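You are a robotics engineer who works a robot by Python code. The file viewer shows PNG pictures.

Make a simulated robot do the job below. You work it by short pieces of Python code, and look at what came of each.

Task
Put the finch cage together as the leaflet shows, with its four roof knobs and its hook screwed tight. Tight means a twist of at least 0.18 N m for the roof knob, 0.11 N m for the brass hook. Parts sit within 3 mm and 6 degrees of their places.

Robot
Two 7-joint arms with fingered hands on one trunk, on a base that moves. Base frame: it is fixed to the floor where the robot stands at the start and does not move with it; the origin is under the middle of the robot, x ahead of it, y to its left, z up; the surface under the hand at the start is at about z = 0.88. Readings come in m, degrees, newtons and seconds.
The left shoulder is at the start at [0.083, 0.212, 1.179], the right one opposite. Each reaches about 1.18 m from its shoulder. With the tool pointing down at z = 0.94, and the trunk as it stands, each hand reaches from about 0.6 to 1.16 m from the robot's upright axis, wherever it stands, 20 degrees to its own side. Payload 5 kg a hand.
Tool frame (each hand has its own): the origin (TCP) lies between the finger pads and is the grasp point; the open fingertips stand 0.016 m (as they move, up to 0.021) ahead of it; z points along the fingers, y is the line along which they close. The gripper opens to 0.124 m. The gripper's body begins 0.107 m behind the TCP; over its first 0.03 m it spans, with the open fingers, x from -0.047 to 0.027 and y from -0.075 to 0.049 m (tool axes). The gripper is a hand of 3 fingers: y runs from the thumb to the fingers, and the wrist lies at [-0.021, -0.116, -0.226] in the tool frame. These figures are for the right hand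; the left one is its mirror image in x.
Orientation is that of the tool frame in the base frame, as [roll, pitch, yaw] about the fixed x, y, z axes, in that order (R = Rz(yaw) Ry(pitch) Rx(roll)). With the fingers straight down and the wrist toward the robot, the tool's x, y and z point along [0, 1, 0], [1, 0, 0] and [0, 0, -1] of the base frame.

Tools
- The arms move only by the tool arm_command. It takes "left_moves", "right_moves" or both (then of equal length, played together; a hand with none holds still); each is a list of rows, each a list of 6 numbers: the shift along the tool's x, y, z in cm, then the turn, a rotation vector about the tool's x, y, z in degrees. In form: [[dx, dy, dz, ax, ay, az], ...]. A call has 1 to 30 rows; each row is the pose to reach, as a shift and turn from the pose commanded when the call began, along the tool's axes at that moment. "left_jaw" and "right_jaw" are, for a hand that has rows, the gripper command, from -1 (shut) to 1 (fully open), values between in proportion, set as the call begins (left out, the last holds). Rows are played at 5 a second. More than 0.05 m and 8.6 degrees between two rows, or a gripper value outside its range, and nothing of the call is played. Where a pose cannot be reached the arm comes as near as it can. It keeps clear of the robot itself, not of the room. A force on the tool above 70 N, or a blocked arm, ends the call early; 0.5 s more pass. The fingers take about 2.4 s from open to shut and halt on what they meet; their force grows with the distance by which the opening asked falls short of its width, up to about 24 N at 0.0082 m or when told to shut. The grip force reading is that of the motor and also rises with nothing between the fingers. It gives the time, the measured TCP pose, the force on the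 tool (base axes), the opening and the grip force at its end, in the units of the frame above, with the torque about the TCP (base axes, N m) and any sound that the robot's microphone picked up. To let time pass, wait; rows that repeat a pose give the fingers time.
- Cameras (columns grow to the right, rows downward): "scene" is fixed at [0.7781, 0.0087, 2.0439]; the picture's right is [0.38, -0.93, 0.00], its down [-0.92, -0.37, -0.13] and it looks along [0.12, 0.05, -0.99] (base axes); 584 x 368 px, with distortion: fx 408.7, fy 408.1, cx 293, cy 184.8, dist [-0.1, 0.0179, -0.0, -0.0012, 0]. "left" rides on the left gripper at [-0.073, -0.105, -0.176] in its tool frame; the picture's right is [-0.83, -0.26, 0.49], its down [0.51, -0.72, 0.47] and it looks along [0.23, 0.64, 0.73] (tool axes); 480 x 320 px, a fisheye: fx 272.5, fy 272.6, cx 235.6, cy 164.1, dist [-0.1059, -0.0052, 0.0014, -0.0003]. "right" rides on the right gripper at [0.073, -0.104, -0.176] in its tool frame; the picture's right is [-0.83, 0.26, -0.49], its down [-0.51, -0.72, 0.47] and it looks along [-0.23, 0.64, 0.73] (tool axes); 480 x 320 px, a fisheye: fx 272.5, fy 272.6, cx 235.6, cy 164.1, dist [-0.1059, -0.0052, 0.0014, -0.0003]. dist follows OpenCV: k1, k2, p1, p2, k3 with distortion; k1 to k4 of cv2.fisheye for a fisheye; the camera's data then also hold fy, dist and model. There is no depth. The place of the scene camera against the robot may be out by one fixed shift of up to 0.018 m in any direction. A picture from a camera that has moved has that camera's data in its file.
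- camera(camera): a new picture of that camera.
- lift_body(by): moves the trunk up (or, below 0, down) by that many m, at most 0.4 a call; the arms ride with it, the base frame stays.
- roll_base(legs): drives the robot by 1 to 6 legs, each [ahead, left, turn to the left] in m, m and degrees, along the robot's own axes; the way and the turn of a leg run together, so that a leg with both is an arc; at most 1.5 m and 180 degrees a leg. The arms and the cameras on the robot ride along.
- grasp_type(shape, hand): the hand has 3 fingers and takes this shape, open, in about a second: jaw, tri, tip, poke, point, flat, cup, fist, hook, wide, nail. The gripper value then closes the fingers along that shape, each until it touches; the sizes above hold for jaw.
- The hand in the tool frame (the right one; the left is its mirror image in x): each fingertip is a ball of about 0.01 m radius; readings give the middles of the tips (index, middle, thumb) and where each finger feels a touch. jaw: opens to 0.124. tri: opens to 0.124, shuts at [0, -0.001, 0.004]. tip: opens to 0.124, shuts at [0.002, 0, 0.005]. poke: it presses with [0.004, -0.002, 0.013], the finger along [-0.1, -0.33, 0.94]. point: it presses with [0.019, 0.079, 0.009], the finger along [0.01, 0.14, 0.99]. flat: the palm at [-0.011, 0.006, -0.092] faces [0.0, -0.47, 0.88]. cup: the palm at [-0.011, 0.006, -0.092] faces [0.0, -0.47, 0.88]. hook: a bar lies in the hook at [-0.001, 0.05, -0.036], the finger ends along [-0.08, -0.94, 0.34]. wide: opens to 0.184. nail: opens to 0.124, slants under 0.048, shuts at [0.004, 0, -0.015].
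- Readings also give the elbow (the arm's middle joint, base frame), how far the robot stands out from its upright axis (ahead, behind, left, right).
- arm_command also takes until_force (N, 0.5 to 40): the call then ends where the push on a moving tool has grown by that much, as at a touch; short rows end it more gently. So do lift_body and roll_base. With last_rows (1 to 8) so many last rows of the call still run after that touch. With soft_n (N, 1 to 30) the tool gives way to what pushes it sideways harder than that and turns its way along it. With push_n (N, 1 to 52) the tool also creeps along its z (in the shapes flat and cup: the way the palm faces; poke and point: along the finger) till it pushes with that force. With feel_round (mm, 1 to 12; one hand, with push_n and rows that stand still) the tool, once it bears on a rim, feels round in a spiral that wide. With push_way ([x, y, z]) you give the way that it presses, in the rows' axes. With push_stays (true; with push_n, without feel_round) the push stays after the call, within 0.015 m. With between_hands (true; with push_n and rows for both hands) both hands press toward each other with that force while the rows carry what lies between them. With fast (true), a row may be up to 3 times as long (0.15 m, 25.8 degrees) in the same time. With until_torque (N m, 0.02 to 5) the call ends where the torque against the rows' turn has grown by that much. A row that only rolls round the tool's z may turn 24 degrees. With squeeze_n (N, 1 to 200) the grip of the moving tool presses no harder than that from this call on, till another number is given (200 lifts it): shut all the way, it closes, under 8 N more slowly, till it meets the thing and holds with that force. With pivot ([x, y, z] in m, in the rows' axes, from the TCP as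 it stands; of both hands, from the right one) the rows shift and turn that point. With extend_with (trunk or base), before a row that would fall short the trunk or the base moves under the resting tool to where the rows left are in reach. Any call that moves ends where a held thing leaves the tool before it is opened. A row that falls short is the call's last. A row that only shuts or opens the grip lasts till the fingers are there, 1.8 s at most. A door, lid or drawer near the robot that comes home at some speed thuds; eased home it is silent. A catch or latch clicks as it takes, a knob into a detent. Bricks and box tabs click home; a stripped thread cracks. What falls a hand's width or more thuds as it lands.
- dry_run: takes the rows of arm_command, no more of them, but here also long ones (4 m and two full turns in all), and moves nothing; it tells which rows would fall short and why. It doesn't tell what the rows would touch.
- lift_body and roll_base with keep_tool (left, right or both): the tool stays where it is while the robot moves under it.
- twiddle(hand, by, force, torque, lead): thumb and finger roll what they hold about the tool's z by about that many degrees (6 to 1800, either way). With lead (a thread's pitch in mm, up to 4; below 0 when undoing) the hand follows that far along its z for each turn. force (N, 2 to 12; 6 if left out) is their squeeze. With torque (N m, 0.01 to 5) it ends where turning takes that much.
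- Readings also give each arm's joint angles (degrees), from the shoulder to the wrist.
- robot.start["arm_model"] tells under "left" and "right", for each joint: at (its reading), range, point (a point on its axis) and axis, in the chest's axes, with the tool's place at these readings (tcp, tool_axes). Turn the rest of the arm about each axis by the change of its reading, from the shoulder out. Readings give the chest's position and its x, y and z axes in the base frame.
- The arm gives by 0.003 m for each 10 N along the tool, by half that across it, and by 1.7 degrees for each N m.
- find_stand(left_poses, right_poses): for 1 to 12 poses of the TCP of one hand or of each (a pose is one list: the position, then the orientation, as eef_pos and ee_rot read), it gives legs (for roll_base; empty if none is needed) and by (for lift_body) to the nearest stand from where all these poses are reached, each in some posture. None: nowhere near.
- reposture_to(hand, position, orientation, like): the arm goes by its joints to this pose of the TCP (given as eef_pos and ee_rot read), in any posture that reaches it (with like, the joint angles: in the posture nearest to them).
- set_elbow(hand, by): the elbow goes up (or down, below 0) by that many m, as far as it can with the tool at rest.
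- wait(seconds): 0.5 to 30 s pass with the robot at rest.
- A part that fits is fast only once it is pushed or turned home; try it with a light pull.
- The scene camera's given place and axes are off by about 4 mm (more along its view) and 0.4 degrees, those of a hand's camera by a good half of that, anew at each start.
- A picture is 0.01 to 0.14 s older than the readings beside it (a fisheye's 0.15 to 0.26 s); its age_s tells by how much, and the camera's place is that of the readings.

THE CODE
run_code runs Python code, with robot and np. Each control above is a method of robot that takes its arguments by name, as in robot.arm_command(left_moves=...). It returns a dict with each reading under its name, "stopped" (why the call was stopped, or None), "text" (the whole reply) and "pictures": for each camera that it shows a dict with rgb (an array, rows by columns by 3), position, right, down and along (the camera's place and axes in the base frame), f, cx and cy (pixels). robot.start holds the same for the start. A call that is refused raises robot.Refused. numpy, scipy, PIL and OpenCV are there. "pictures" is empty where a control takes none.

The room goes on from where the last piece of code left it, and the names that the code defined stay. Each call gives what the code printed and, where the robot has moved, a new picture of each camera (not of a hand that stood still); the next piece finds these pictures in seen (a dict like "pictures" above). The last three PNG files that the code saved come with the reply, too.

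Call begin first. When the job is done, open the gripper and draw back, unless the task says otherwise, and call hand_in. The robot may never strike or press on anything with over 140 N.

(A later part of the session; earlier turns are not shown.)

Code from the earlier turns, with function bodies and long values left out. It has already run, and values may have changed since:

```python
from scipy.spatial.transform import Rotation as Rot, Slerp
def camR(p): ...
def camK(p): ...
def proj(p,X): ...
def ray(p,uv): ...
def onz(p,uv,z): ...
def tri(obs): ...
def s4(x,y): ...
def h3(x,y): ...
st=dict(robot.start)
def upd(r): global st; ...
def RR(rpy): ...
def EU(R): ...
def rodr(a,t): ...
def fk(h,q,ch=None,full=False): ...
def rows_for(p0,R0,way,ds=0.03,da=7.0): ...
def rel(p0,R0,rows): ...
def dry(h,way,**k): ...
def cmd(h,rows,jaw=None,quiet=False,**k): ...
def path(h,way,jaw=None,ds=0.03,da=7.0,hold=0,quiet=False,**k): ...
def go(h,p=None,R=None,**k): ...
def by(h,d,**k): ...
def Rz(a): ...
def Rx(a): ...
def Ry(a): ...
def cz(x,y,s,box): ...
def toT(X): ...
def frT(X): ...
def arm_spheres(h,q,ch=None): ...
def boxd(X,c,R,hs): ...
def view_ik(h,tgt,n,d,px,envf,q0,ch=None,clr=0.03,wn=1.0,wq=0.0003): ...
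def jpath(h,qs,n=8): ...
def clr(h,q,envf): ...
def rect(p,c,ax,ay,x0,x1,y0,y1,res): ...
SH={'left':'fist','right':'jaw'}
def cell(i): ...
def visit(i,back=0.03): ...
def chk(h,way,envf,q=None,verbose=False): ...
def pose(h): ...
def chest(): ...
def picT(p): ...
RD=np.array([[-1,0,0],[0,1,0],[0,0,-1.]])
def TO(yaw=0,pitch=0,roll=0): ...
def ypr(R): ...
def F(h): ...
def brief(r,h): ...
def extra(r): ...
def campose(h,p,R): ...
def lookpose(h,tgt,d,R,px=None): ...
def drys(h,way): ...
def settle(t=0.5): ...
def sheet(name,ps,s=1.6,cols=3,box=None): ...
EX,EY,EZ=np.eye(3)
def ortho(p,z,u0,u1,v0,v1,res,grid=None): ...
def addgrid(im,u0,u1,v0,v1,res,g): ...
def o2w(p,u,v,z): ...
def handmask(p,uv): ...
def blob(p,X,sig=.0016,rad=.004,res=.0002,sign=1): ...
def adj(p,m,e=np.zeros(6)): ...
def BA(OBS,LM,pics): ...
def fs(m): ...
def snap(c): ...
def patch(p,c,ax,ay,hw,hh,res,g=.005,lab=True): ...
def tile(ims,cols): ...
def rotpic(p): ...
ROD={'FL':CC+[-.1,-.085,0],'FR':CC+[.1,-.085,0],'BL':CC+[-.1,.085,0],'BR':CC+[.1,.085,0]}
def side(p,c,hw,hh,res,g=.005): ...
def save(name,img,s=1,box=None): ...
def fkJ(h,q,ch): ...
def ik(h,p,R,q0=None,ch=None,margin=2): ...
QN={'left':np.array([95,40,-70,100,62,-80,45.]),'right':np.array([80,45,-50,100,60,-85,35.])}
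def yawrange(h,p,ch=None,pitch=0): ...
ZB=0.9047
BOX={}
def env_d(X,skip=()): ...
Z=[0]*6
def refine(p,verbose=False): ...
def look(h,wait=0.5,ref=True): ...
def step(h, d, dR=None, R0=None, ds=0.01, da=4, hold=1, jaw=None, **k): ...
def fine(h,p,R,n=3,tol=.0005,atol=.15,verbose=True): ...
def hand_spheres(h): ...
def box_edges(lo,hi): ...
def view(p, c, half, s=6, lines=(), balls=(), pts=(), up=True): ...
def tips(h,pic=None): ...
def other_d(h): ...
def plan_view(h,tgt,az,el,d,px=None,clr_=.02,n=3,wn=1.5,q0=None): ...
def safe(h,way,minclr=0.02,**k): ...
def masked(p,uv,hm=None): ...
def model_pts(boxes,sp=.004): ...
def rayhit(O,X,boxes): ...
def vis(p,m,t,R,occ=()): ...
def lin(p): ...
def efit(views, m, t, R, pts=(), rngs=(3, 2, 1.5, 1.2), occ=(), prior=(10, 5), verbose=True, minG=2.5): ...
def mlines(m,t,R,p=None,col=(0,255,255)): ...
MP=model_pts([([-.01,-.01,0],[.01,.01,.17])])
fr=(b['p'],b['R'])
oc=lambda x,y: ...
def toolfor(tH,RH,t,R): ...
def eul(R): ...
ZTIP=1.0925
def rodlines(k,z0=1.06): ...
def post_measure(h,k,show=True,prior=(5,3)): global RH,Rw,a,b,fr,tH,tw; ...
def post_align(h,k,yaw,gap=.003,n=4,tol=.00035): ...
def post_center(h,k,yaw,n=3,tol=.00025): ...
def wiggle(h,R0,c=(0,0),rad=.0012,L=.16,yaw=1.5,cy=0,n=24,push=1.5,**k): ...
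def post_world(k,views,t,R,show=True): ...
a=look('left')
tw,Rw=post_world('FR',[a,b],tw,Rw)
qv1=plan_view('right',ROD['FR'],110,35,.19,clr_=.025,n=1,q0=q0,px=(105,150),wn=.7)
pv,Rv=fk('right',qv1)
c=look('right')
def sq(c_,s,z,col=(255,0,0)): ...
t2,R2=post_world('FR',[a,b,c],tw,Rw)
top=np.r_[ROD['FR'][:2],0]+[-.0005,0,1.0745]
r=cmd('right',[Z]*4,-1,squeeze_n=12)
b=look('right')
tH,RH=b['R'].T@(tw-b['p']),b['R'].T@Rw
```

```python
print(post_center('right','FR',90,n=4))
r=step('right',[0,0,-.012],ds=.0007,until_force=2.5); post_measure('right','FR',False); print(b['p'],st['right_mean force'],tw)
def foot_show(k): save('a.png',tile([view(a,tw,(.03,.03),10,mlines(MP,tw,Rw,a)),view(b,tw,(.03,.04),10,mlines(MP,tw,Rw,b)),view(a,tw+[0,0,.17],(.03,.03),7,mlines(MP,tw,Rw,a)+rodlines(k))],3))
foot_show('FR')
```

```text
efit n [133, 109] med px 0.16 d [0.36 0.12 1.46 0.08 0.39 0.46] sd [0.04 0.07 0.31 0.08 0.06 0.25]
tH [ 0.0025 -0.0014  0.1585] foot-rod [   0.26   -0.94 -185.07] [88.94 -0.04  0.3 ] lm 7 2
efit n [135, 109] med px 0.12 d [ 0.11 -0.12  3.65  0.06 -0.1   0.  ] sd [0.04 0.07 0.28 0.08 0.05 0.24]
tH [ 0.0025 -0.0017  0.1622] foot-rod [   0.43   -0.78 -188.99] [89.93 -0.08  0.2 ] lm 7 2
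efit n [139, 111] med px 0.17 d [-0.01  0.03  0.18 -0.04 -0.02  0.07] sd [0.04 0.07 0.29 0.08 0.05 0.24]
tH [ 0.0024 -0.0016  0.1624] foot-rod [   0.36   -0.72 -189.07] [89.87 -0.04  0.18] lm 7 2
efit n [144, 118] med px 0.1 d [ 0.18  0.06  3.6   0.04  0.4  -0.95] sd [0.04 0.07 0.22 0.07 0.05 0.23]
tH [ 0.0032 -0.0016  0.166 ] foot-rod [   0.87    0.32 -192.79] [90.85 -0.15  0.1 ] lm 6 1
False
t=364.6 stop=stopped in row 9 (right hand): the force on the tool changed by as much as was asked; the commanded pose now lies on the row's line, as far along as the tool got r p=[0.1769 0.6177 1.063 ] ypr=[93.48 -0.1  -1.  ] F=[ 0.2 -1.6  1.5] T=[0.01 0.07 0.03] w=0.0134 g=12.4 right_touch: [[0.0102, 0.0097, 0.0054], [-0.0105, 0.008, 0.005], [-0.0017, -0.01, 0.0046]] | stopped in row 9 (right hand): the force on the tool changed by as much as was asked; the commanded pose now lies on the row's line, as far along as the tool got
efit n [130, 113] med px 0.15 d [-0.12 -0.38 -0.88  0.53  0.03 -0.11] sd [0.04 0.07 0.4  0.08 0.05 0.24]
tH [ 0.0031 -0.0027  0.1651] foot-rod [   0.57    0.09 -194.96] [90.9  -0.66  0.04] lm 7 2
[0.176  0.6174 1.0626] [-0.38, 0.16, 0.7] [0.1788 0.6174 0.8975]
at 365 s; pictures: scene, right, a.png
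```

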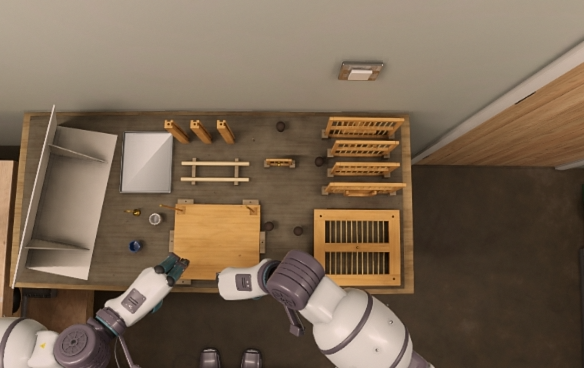

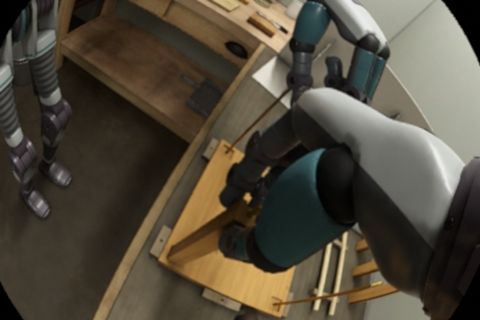

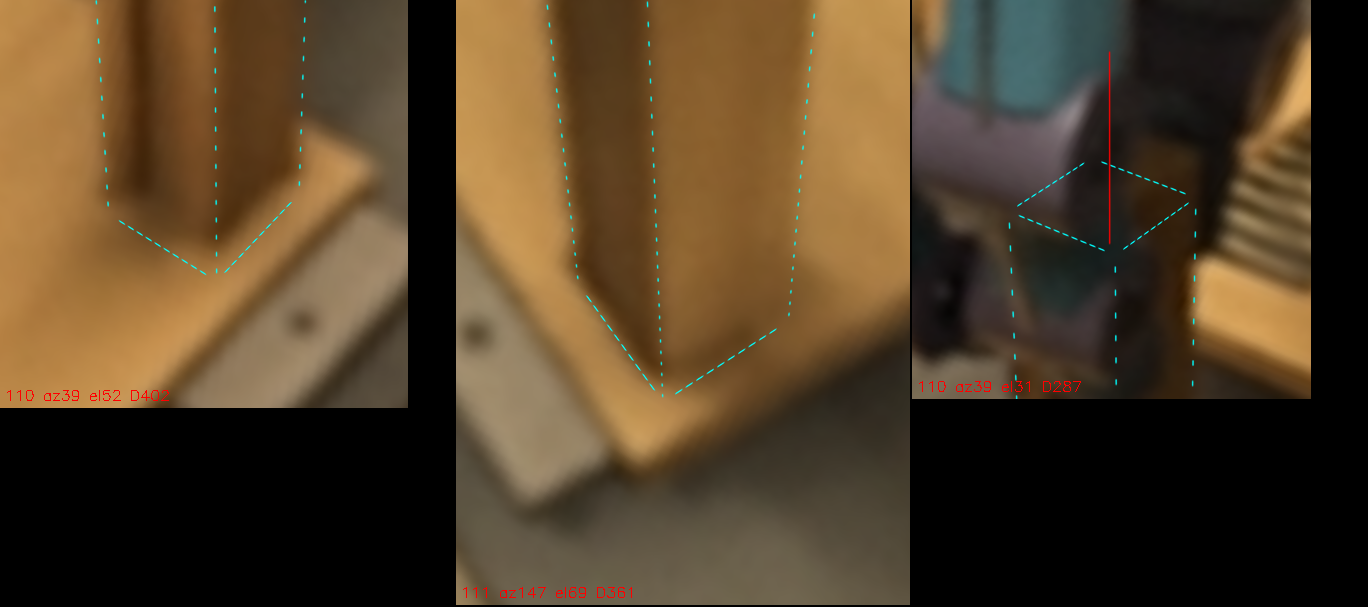

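```python
tH=np.array([.0031,-.0027,.1584])
def post_measure(h,k,show=False,prior=(4,4,.05,3,3,3)):
    global tH,RH,tw,Rw,a,b,fr
    o='left' if h=='right' else 'right'
    a=look(o); b=look(h,0); fr=(b['p'],b['R'])
    tH,RH=efit([(a,fr),(b,fr)],MP,tH,RH,prior=prior,verbose=False); tw,Rw=fr[0]+fr[1]@tH,fr[1]@RH
    print('tH',tH,'foot-rod',((tw-np.r_[ROD[k][:2],ZTIP])*1000).round(2),'z',tw[2].round(4),eul(Rw),'lm',a['nlm'],b['nlm'])
    ax=[(tw,tw+.02*Rw[:,2],(255,255,0))]
    if show: save('a.png',tile([view(a,tw,(.022,.03),10,mlines(MP,tw,Rw,a)+rodlines(k)+ax),view(b,tw,(.035,.05),10,mlines(MP,tw,Rw,b)+rodlines(k,.905))],2))
r=wiggle('right',b['R'],c=(-.0009,-.0006),cy=-1.0,rad=.001,n=30,yaw=1.5,push=1.5); post_measure('right','FR'); print(b['p'],st['right_mean force'])
foot_show('FR')
```

```text
t=371.3 stop=None r p=[0.1774 0.618  1.0627] ypr=[93.08  0.4  -0.5 ] F=[-0.4  0.3  2.4] T=[0.03 0.05 0.  ] w=0.0157 g=12.3 right_touch: [[0.009, 0.0094, 0.0046], [-0.0103, 0.0089, 0.0047], [-0.0008, -0.0096, 0.0031]]
tH [ 0.002  -0.0029  0.1584] foot-rod [   0.4    -0.02 -188.77] z 0.9037 [90.24 -0.16  0.02] lm 7 2
[0.1766 0.6178 1.0622] [-0.34, 0.37, 2.3]
at 372 s; pictures: scene, a.png
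```

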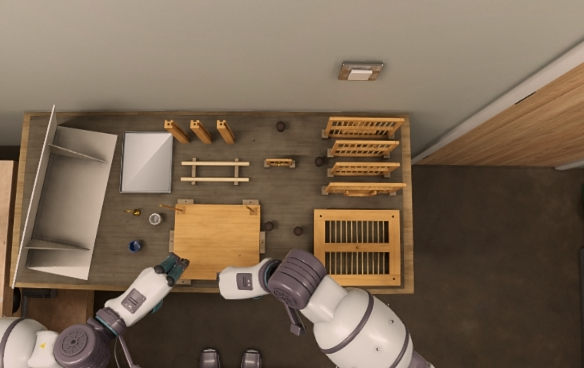

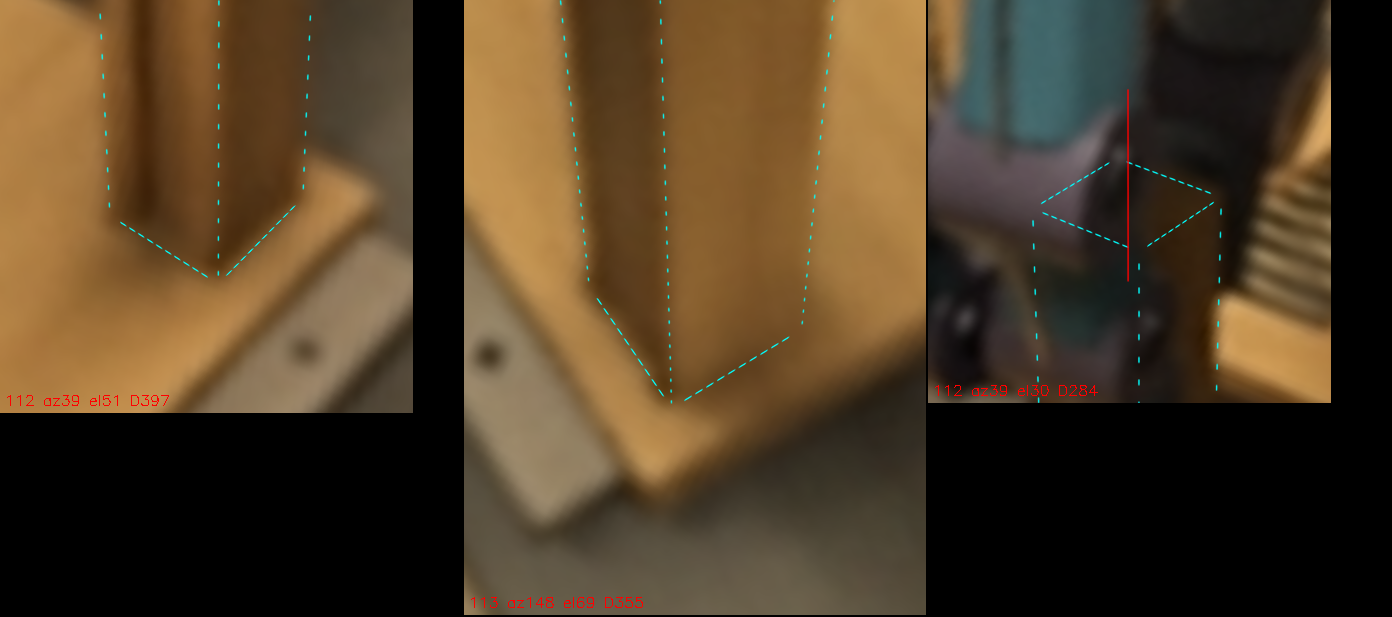

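```python
def post_aim(h,k,yaw,off,n=3,tol=.0002):
    tg=ROD[k][:2]+np.array(off)/1000
    for i in range(n):
        e=tg-tw[:2]; dy=-((eul(Rw)[0]-yaw+180)%360-180)
        if np.abs(e).max()<tol and abs(dy)<.6: return True
        tp=(tw+.158*Rw[:,2])[:2]; et=(tg-tp)*.5; e2=e*.9-et
        dR=Rot.from_rotvec([e2[1]/.158,-e2[0]/.158,np.radians(dy*.9)]).as_matrix()
        step(h,np.r_[et,0],dR,b['R'],quiet=True); post_measure(h,k)
    return False
def tap(h,k,yaw,off):
    step(h,[0,0,.9075-tw[2]],ds=.0015,quiet=True); post_measure(h,k); post_aim(h,k,yaw,off)
    r=step(h,[0,0,-.009],ds=.0007,until_force=2.2,quiet=True) ; print('LANDED'); post_measure(h,k); return tw[2]<.9022
_b=brief
def brief(r,h):
    s=_b(r,h)
    if r['stopped'] and 'changed by as much' in r['stopped']: s=s.replace(r['stopped'],'TOUCH '+r['stopped'].split('(')[0][11:])
    return s
_e=extra
def extra(r): return ' | '.join(x for x in _e(r).split(' | ') if not x.startswith('stopped in row'))
for off in[(-.3,-.5),(0.2,-.5),(-.3,0.1)]:
    if tap('right','FR',90,off): print('IN'); break
```

```text
tH [ 0.0022 -0.0027  0.1584] foot-rod [   0.6    -0.01 -185.09] z 0.9074 [90.83  0.04  0.16] lm 7 1
tH [ 0.0037 -0.0038  0.1584] foot-rod [   0.86    0.46 -185.26] z 0.9072 [89.82 -0.35  0.22] lm 7 1
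tH [ 0.0032 -0.004   0.1584] foot-rod [  -0.25   -0.21 -184.86] z 0.9076 [90.05  0.    0.07] lm 7 1
tH [ 0.003  -0.0041  0.1584] foot-rod [  -0.14    0.01 -184.76] z 0.9077 [90.13 -0.04  0.  ] lm 7 1
t=378.2 stop=TOUCH row 7  r p=[0.1763 0.617  1.0621] ypr=[92.09  0.8  -1.  ] F=[1.1 0.  1. ] T=[-0.01  0.    0.02] w=0.0157 g=12.0 right_touch: [[0.0101, 0.0098, 0.0039], [-0.0095, 0.009, 0.0053], [-0.0009, -0.0111, 0.0031]]
LANDED
tH [ 0.0036 -0.0046  0.1583] foot-rod [  -0.39   -1.15 -189.16] z 0.9033 [89.67 -0.18  0.13] lm 6 2
tH [ 0.0038 -0.0051  0.1583] foot-rod [  -0.31   -1.18 -186.16] z 0.9063 [89.67 -0.23  0.14] lm 7 2
tH [ 0.0038 -0.0043  0.1583] foot-rod [   1.01   -0.8  -184.64] z 0.9079 [90.4   0.    0.27] lm 7 1
tH [ 0.0038 -0.0049  0.1583] foot-rod [   1.08   -0.96 -184.4 ] z 0.9081 [89.4  -0.13  0.28] lm 7 1
tH [ 0.0046 -0.0029  0.1583] foot-rod [  -0.72   -1.11 -184.92] z 0.9076 [89.71  0.44  0.23] lm 6 1
t=385.5 stop=TOUCH row 9  r p=[0.1774 0.618  1.0632] ypr=[92.5  0.8 -1.6] F=[0.3 1.2 1.6] T=[-0.   -0.03  0.04] w=0.0142 g=11.8 right_touch: [[0.0097, 0.0095, 0.004], [-0.0097, 0.009, 0.0052], [-0.0008, -0.0114, 0.0042]]
LANDED
tH [ 0.0049 -0.004   0.1583] foot-rod [  -0.86   -1.08 -188.89] z 0.9036 [89.71  0.12  0.17] lm 7 2
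tH [ 0.0049 -0.0049  0.1583] foot-rod [   0.53   -0.9  -184.76] z 0.9077 [90.19 -0.18  0.26] lm 7 1
tH [ 0.0045 -0.0053  0.1583] foot-rod [  -0.95   -1.48 -184.71] z 0.9078 [90.31  0.18  0.32] lm 7 2
tH [ 0.0063 -0.0047  0.1582] foot-rod [  -1.2    -1.48 -184.93] z 0.9076 [89.57  0.23  0.28] lm 7 2
tH [ 0.0064 -0.0029  0.1583] foot-rod [  -0.95    0.11 -184.88] z 0.9076 [89.91  0.31 -0.24] lm 6 2
t=392.9 stop=TOUCH row 9  r p=[0.1766 0.618  1.0622] ypr=[92.61  0.8  -2.4 ] F=[0.9 1.4 1.1] T=[-0.05  0.02 -0.03] w=0.0139 g=12.3 right_touch: [[0.0096, 0.0111, 0.0048], [-0.0103, 0.0094, 0.0048], [0.0001, -0.0109, 0.0043]]
LANDED
tH [ 0.0068 -0.003   0.1583] foot-rod [  -0.61    0.17 -188.58] z 0.9039 [89.56  0.36 -0.11] lm 7 1
at 393 s; pictures: scene
```

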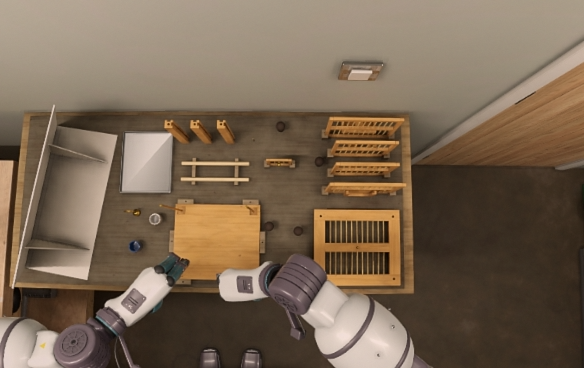

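```python
z0=b['p'][2]
step('right',[0,0,.009],ds=.002,quiet=True); step('right',[0,0,0],Rz(-20),quiet=True); post_measure('right','FR')
r=step('right',[0,0,-.013],ds=.0007,until_force=2.2,quiet=True); post_measure('right','FR'); print(z0,b['p'][2],st['right_mean force'])
foot_show('FR')
step('right',[0,0,.006],ds=.002,quiet=True); step('right',[0,0,0],Rz(20),quiet=True); post_measure('right','FR')
```

```text
tH [ 0.007  -0.005   0.1571] foot-rod [   0.02   -1.03 -178.38] z 0.9141 [70.47 -0.41  0.2 ] lm 7 3
t=400.4 stop=TOUCH row 15  r p=[0.1768 0.617  1.0631] ypr=[72.82  0.9  -2.3 ] F=[0.1 0.9 0.3] T=[-0.05  0.02  0.  ] w=0.014 g=12.1 right_touch: [[0.0101, 0.0098, 0.0056], [-0.0101, 0.0088, 0.005], [0.0002, -0.0112, 0.0036]]
tH [ 0.007  -0.0044  0.1571] foot-rod [  -0.02   -1.22 -187.34] z 0.9052 [70.43 -0.29  0.27] lm 7 3
1.0623439626052815 1.0624550419781045 [1.16, 0.18, -0.01]
tH [ 0.0069 -0.005   0.1571] foot-rod [   0.11   -1.22 -181.61] z 0.9109 [90.24 -0.09  0.21] lm 5 2
at 404 s; pictures: scene, right, a.png
```

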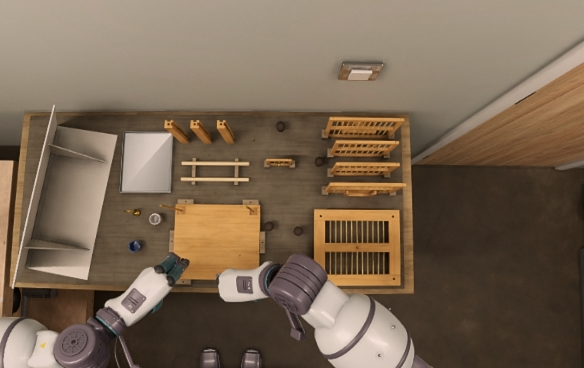

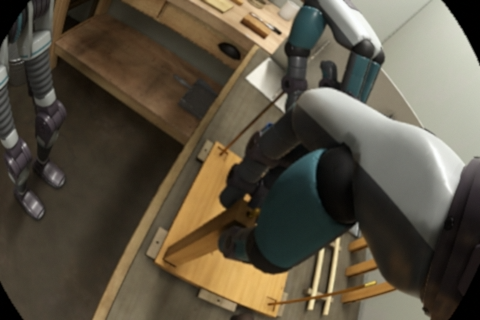

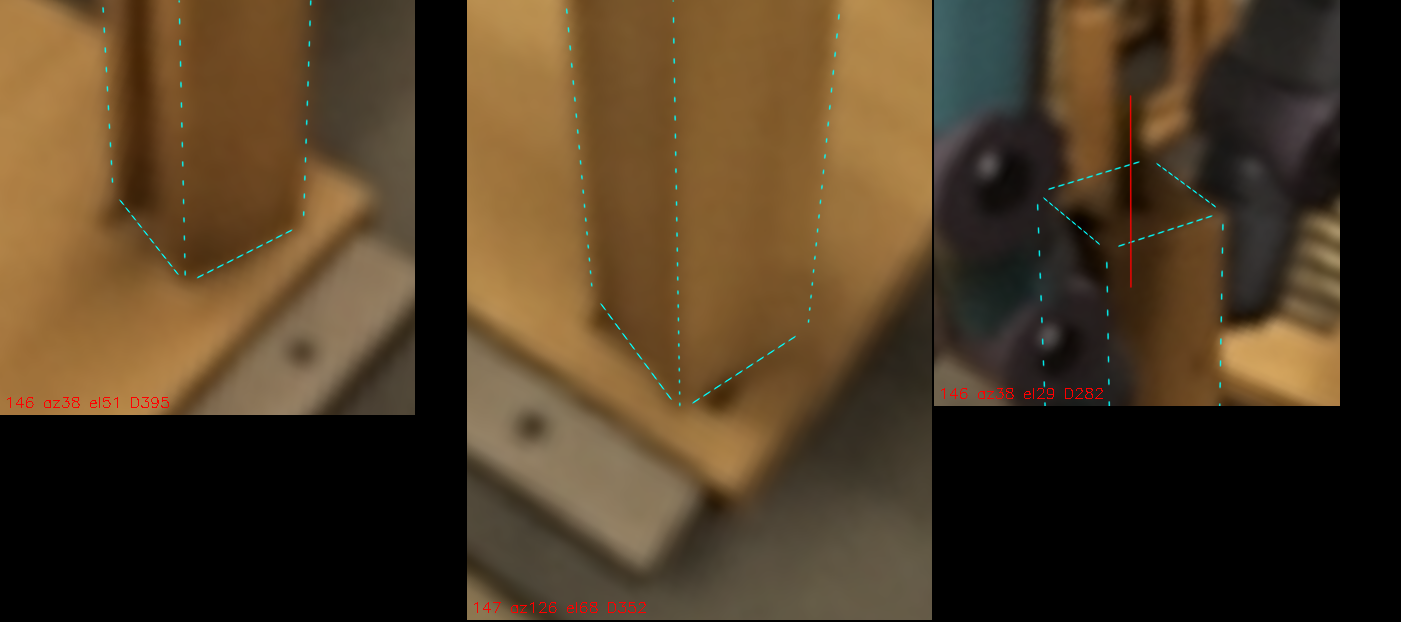

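```python
cmd('right',[Z]*3,-1,squeeze_n=22,quiet=True); post_measure('right','FR')
r=step('right',[0,0,.9052-tw[2]],ds=.001,until_force=2,quiet=True); post_measure('right','FR')
def rock(h,R0,amp=1.2,c=(0,0),yaw=1.2,push=1.0,n=30,ph=0):
    rows=[]
    for i in range(1,n+1):
        s=min(1,(n-i)/4); x=c[0]+s*amp*np.sin(2*np.pi*i/14+ph); y=c[1]+s*amp*np.sin(2*np.pi*i/9.3)
        rows.append((np.zeros(3),Rot.from_rotvec(np.radians([y,-x,s*yaw*np.sin(2*np.pi*i/4)])).as_matrix()@R0))
    return cmd(h,rel(np.zeros(3),R0,rows),push_n=push,push_way=[float(x) for x in R0.T@[0,0,-1]],quiet=True)
for k_ in range(3):
    e=(ROD['FR'][:2]+[-.0001,-.0003]-tw[:2])/.158*57.3
    rock('right',b['R'],c=e,ph=k_); post_measure('right','FR'); print(b['p'],st['right_mean force'])
    if b['p'][2]<1.0605: break
```

```text
tH [ 0.0073 -0.0048  0.1571] foot-rod [   0.     -1.39 -181.68] z 0.9108 [90.02 -0.13  0.23] lm 7 2
t=406.4 stop=TOUCH row 5  r p=[0.1767 0.6181 1.068 ] ypr=[92.61  0.9  -2.1 ] F=[0.7 1.  0.1] T=[ 0.01 -0.01  0.05] w=0.0148 g=22.3 right_touch: [[0.0097, 0.0103, 0.0038], [-0.0104, 0.0093, 0.0053], [-0.0012, -0.0102, 0.0039]]
tH [ 0.0074 -0.0044  0.1571] foot-rod [   0.13   -1.01 -183.75] z 0.9087 [90.23  0.02  0.26] lm 6 1
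tH [ 0.0074 -0.0031  0.1571] foot-rod [  -0.09   -0.7  -186.91] z 0.9056 [90.25  0.18  0.16] lm 7 1
[0.1769 0.6172 1.0629] [2.69, 1.06, 0.48]
tH [ 0.0088 -0.0048  0.1593] foot-rod [   0.44   -0.57 -188.76] z 0.9037 [93.05 -0.11  0.01] lm 5 1
[0.1766 0.6176 1.0634] [1.73, 0.75, 0.47]
tH [ 0.0091 -0.0019  0.1594] foot-rod [  -1.07   -1.54 -189.5 ] z 0.903 [109.19  -0.09  -0.49] lm 6 3
[0.1783 0.6173 1.0626] [4.43, -3.67, -0.34]
at 427 s; pictures: scene, right
```

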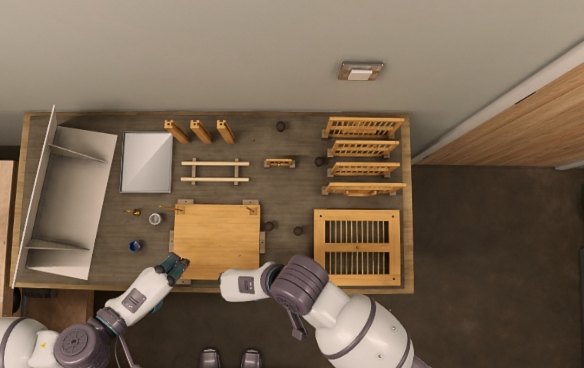

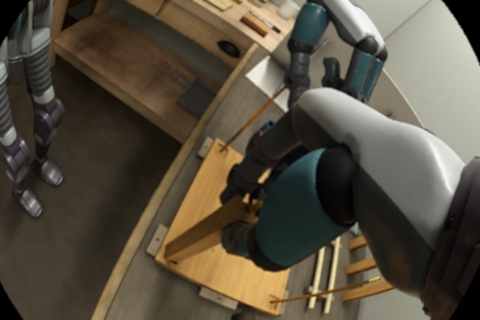

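```python
r=cmd('right',[Z]*6,-.3)
a=look('left'); b=look('right',0); tw,Rw=post_world('FR',[a,b],np.r_[tw[:2],ZB],Rw); foot_show('FR')
step('right',[0,0,.06],ds=.01,quiet=True)
def lowR(yaw,tilt): return Rz(yaw)@RD@Ry(tilt)
for t in(-45,45): print(t,lowR(90,t))
for t in(-35,-45,-55):
    R=lowR(90,t); p=ROD['FR']+[0,0,.035]
    for q0 in(QN['right'],np.array(st['right_joint angles'])):
        q,ep,er=ik('right',p,R,q0); X_,r_=arm_spheres('right',q); print(t,q.round(),round(ep,1),round(er,1),(env_d(X_,skip=('rodFR',))-r_).min().round(3),fk('right',q,full=True)[2][3])
```

```text
t=430.2 stop=None r p=[0.1801 0.6175 1.0634] ypr=[92.43  1.1  -2.7 ] F=[-0.8 -0.2  0.1] T=[ 0.    0.   -0.02] w=0.0457 g=0.0 left_mean force: [0.13, 0.04, 0.05] | right_mean force: [1.38, -0.42, -0.35]
efit n [151, 99] med px 0.12 d [ 0.67  1.19 -0.15 -0.7  -0.04 16.8 ] sd [0.06 0.04 0.18 0.05 0.07 0.24]
FR off [-0.39 -1.44 -0.15] [125.99   0.2    0.15]
-45 [[-0.     -1.      0.    ]
 [-0.7071  0.      0.7071]
 [-0.7071  0.     -0.7071]]
45 [[-0.     -1.     -0.    ]
 [-0.7071  0.     -0.7071]
 [ 0.7071  0.     -0.7071]]
-35 [ 54.  67. -66. 126.  58. -34. -43.] 0.1 0.0 0.013 [0.6405 0.238  1.2054]
-35 [ 44.  65. -54. 126.  60. -38. -47.] 0.0 0.0 0.013 [0.6329 0.2222 1.1723]
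-45 [ 51.  69. -68. 129.  38. -27. -32.] 0.0 0.0 0.012 [0.6468 0.222  1.2082]
-45 [ 37.  66. -52. 129.  44. -31. -42.] 0.1 0.0 0.012 [0.6375 0.1981 1.1667]
-55 [ 45.  70. -66. 130.  12. -22. -18.] 0.0 0.0 0.011 [0.6486 0.2035 1.1977]
-55 [ 28.  65. -46. 130.  27. -25. -37.] 0.0 0.0 0.011 [0.6355 0.1693 1.148 ]
at 432 s; pictures: scene, right, a.png
```

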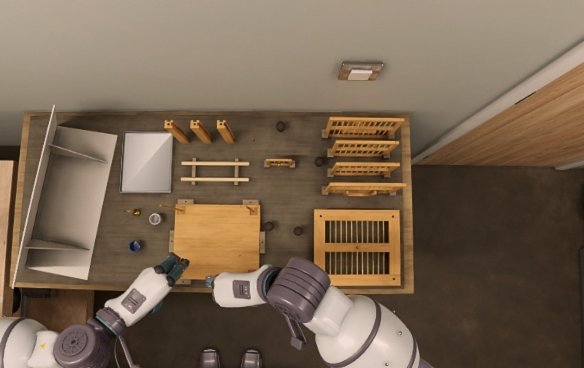

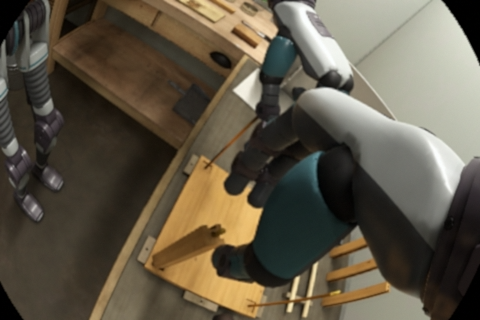

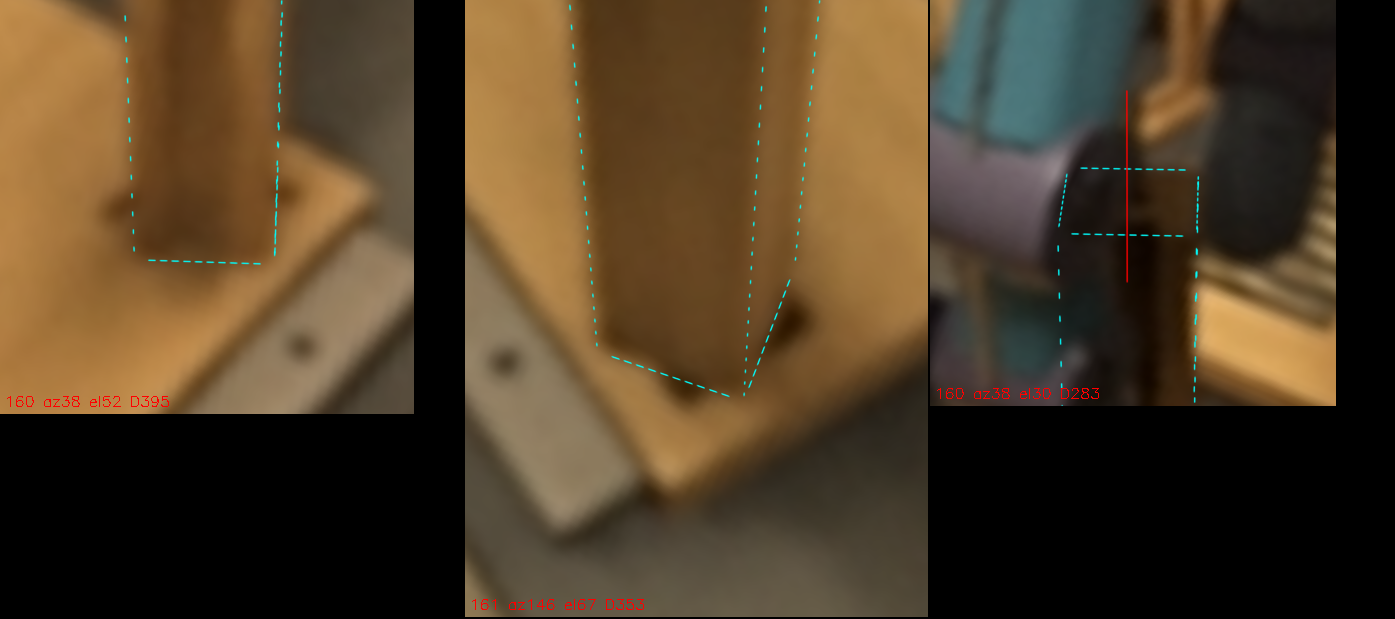

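```python
def chk_skip(h,way,skip,minclr):
    sv={k:BOX.pop(k) for k in skip if k in BOX}
    try: m,em,q=chk(h,[(np.array(a_,float),b_) for a_,b_ in way],other_d(h))
    finally: BOX.update(sv)
    print('chk',m,em); return m[0]>=minclr
Rg=lowR(126,-52); fw=Rg[:,2]*[1,1,0]; fw/=np.linalg.norm(fw); pg=np.r_[tw[:2],ZB+.036]
way=[([.2,.6,1.16],TO(100)),(pg-.09*fw+[0,0,.17],lowR(126,-35)),(pg-.06*fw+[0,0,.02],Rg),(pg-.045*fw,Rg)]
r=safe('right',way,minclr=.008,ds=.02,da=5)
if r is not None:
    b=fine('right',pg-.045*fw,Rg,n=1); a=look('left',0)
    save('a.png',tile([view(b,pg,.05,6,mlines(MP,tw,Rw,b),tips('right',b)),view(a,pg,.08,6,mlines(MP,tw,Rw,a),tips('right',b))],2))
```

```text
t=437.2 stop=None r p=[0.2054 0.5796 0.942 ] ypr=[126.    -0.06 -51.9 ] F=[-0.5  0.3  0. ] T=[-0.01  0.01  0.02] w=0.0457 g=0.1 
   clr plan (np.float64(0.022), 0) now (np.float64(0.023), 0) q [30.6, 70.6, -41.7, 118.5, 118.5, -41.2, -134.5]
fine right pic163 it1 err [-0.99 -1.74  0.22] [0.13 0.17 0.07] lm 0
at 439 s; pictures: scene, right, a.png
```

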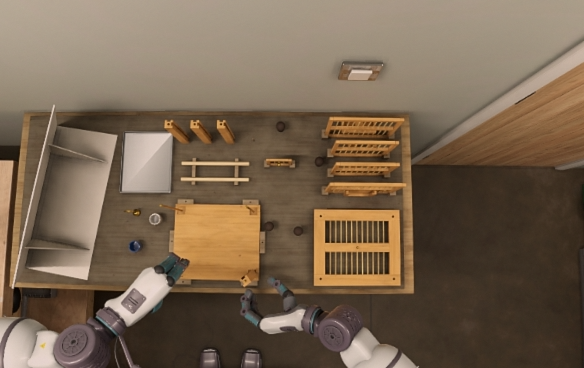

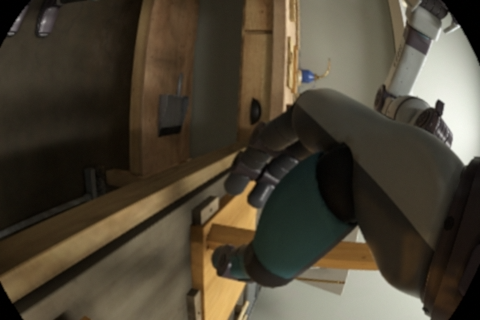

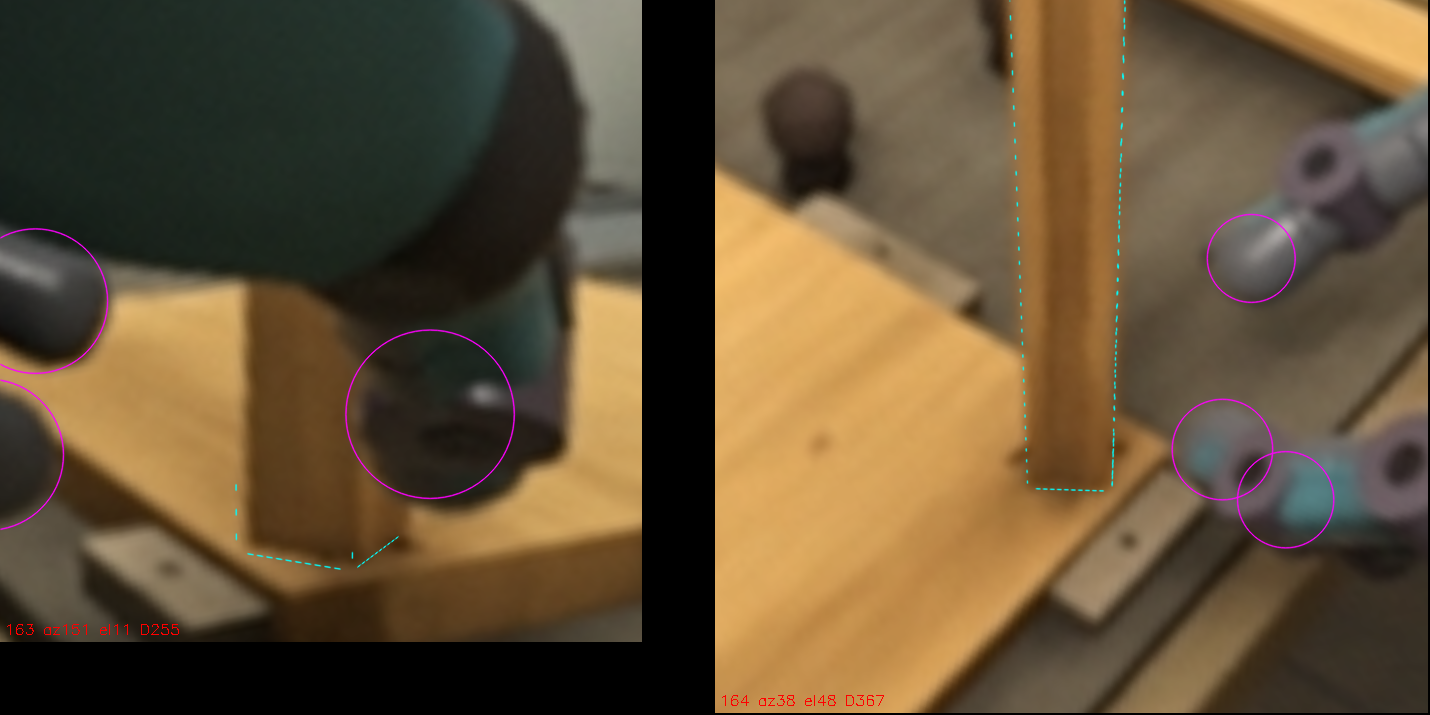

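```python
r=step('right',.0415*fw,ds=.004,until_force=2.5)
r=cmd('right',[Z]*10,-1,squeeze_n=5); r=cmd('right',[Z]*3,-1,squeeze_n=10)
a=look('left'); b=look('right',0)
def post_left(k,t,R):
    global a,tw,Rw
    a=look('left'); tw,Rw=efit([(a,None)],MP,t,R,prior=(2,2,1,1,1,4),verbose=False); print('off',((tw-ROD[k])*1000).round(2),eul(Rw),'tcp',pose('right')[0],toT(st['right_mean force']).round(1))
post_left('FR',tw,Rw)
save('a.png',tile([view(b,pg,.05,6,mlines(MP,tw,Rw,b),tips('right',b)),view(a,pg,.06,8,mlines(MP,tw,Rw,a),tips('right',b))],2))
```

```text
t=441.2 stop=None r p=[0.1813 0.6152 0.9404] ypr=[125.98   0.   -51.7 ] F=[-0.4 -0.4 -0.2] T=[-0.02 -0.02 -0.01] w=0.0457 g=0.1 
t=444.8 stop=None r p=[0.1811 0.6151 0.9404] ypr=[125.98   0.   -51.7 ] F=[-1.1 -0.8  0.7] T=[ 0.03  0.03 -0.03] w=0.0198 g=4.7 left_mean force: [0.19, 0.01, -0.01] | right_mean force: [-0.2, 0.16, -0.07] | right_touch: [[0.0131, 0.0111, 0.0039], [-0.0119, 0.0093, 0.0038], [0.001, -0.0106, 0.0036]]
t=445.5 stop=None r p=[0.1814 0.615  0.9404] ypr=[125.98   0.   -51.7 ] F=[-1.3 -0.3 -0.3] T=[-0.05  0.01  0.  ] w=0.0179 g=9.8 left_mean force: [-0.27, 0.13, 0.02] | right_mean force: [-0.24, 0.82, 0.19] | right_touch: [[0.0116, 0.011, 0.0054], [-0.0127, 0.0098, 0.0037], [0.0, -0.0099, 0.0027]]
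off [ 0.87 -0.55  1.77] [123.98  -0.72   0.29] tcp [0.1813 0.6151 0.9404] [ 0.3  0.2 -0.5]
at 447 s; pictures: scene, right, a.png
```

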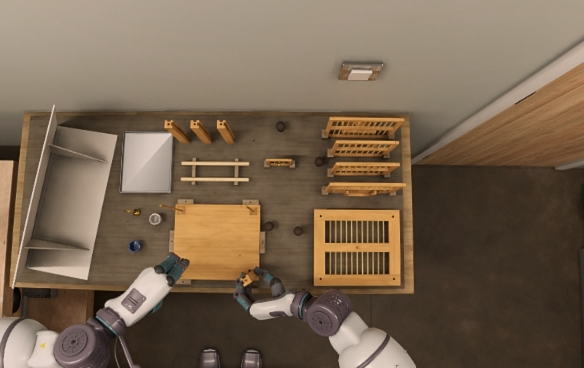

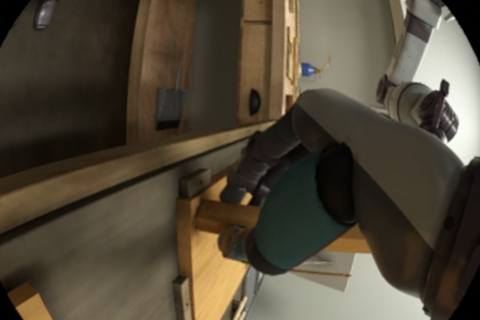

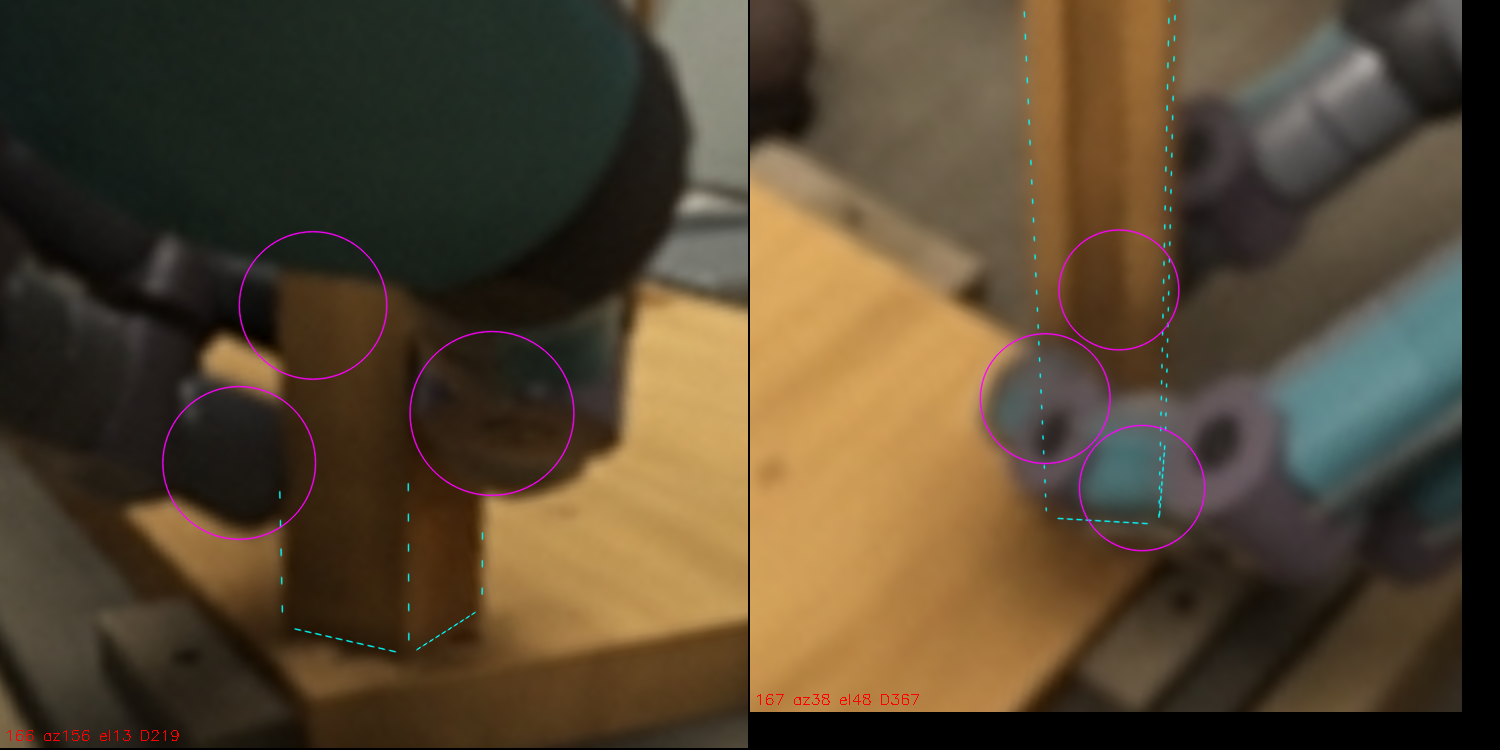

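```python
def turn(h,axis_pt,ang,d=(0,0,0),p0=None,R0=None,da=3,axis=EZ,**k):
    if p0 is None: p0,R0=pose(h)
    n=max(1,int(np.ceil(abs(ang)/da))); rows=[]
    for i in range(1,n+1):
        dR=Rot.from_rotvec(np.radians(ang*i/n)*np.array(axis)).as_matrix(); rows.append((axis_pt+dR@(p0-axis_pt)+np.array(d)*i/n,dR@R0))
    return cmd(h,rel(p0,R0,rows+[rows[-1]]),**k)
step('right',[0,0,.002],quiet=True)
ax=pose('right')[0]+.0035*fw
r=turn('right',ax,-35,d=[-.0006,.0003,0],da=2.5)
post_left('FR',np.r_[ROD['FR'][:2],ZB+.002],Rz(90)); b=look('right',0)
save('a.png',tile([view(b,ROD['FR'],.03,10,mlines(MP,tw,Rw,b)),view(a,pg,.06,8,mlines(MP,tw,Rw,a))],2))
```

```text
t=450.3 stop=None r p=[0.1786 0.6144 0.942 ] ypr=[ 91.34   0.12 -51.9 ] F=[ 0.2  0.7 -0.3] T=[0.02 0.02 0.  ] w=0.0175 g=10.4 right_touch: [[0.013, 0.0108, 0.0051], [-0.0126, 0.0101, 0.0035], [0.0008, -0.0101, 0.003]]
off [0.88 0.82 3.38] [88.74 -0.89 -0.85] tcp [0.1783 0.6142 0.9418] [-0.2  0.  -0.7]
at 451 s; pictures: scene, right, a.png
```

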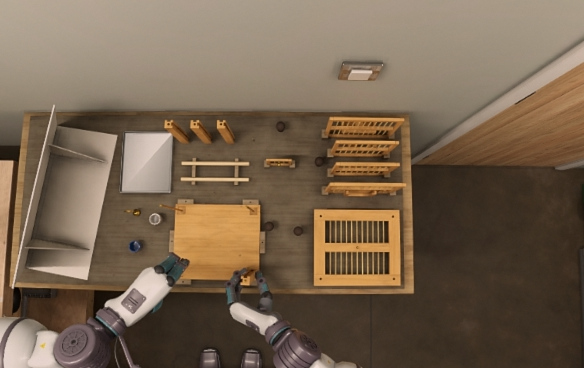

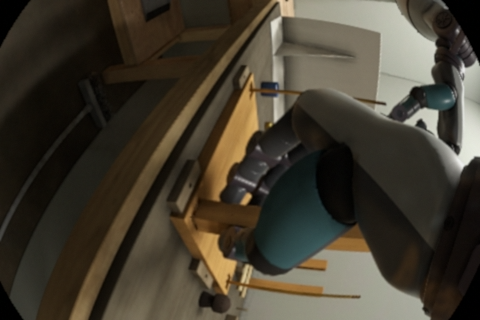

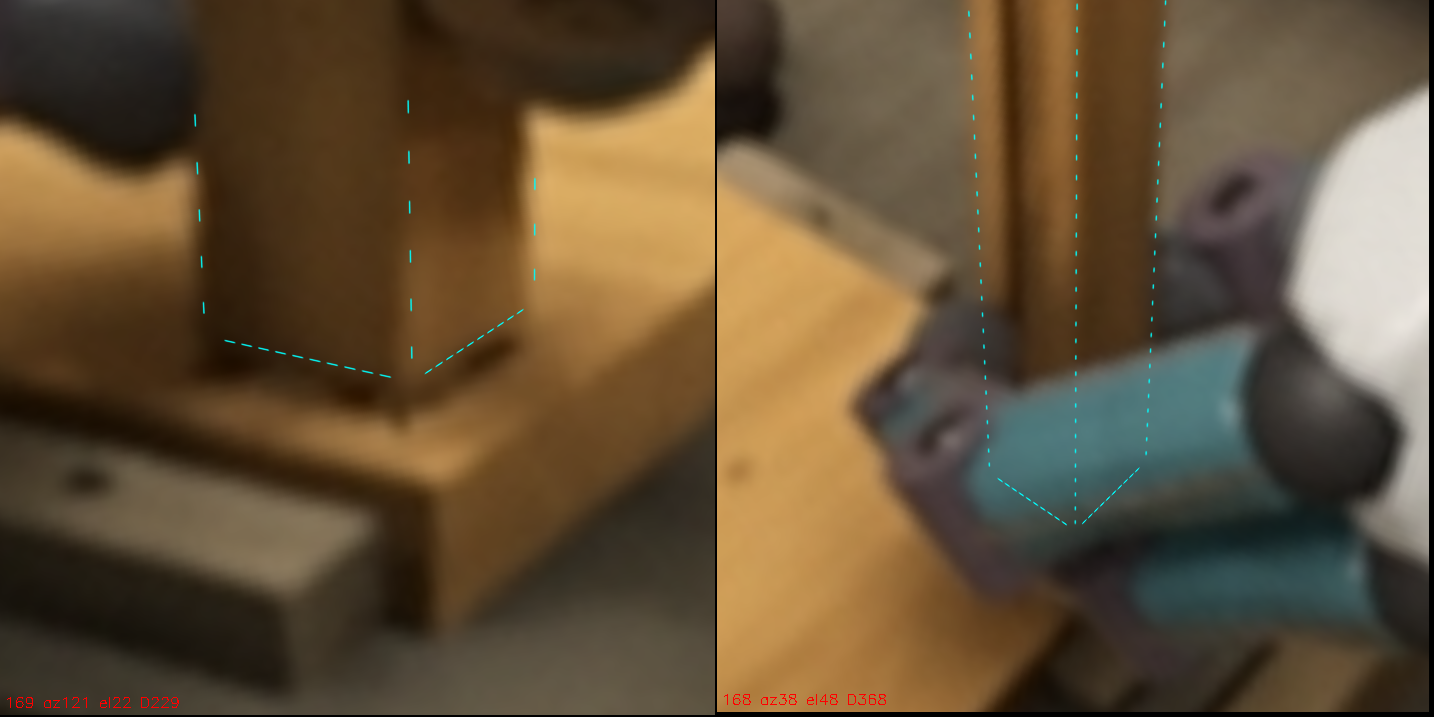

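```python
def slide(h,amp=.001,c=(0,0),yaw=1.2,cy=0,push=1.5,n=30,ph=0,piv=np.zeros(3),way=(0,0,-1),ax=(EX,EY),rax=EZ,**k):
    R0=pose(h)[1]; rows=[]; amp=np.ones(2)*amp
    for i in range(1,n+1):
        s=min(1,(n-i)/3,i/3); s2=min(1,i/4)
        x=c[0]*s2+s*amp[0]*np.sin(2*np.pi*i/14+ph); y=c[1]*s2+s*amp[1]*np.sin(2*np.pi*i/9.3)
        dR=Rot.from_rotvec(np.array(rax)*np.radians(cy*s2+s*yaw*np.sin(2*np.pi*i/5.5))).as_matrix()
        rows.append((x*ax[0]+y*ax[1]+piv-dR@piv,dR@R0))
    return cmd(h,rel(np.zeros(3),R0,rows),push_n=push,push_way=[float(x) for x in R0.T@np.array(way,float)],**k)
r=step('right',[-.0005,-.0005,-.006],ds=.0007,until_force=2)
r=slide('right',c=(-.0003,-.0003),cy=.8,piv=np.array([0,.0035,0]))
post_left('FR',np.r_[ROD['FR'][:2],pose('right')[0][2]-.036],Rz(90)); b=look('right',0); print(b['p'])
save('a.png',tile([view(b,ROD['FR'],.03,10),view(a,ROD['FR']+[0,0,.17],.03,8,mlines(MP,tw,Rw,a)+rodlines('FR'))],2))
```

```text
t=452.7 stop=TOUCH row 7  r p=[0.1775 0.6143 0.9399] ypr=[ 91.39   0.25 -51.9 ] F=[-0.3  0.   0.6] T=[-0.02  0.02 -0.03] w=0.0175 g=10.4 right_touch: [[0.0115, 0.0109, 0.0052], [-0.0123, 0.0103, 0.0045], [-0.0013, -0.01, 0.0034]]
t=458.9 stop=None r p=[0.1777 0.6143 0.9355] ypr=[ 92.24   0.12 -52.2 ] F=[0.1 0.6 2.9] T=[ 0.01 -0.04  0.  ] w=0.0166 g=10.0 right_touch: [[0.0141, 0.0098, 0.0038], [-0.0123, 0.0087, 0.004], [0.0002, -0.0099, 0.0035]]
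off [-4.45 -4.04 -6.61] [92.64  2.55  1.99] tcp [0.1778 0.6142 0.9354] [0.3 0.3 2.1]
[0.1773 0.6135 0.9357]
at 459 s; pictures: scene, right, a.png
```

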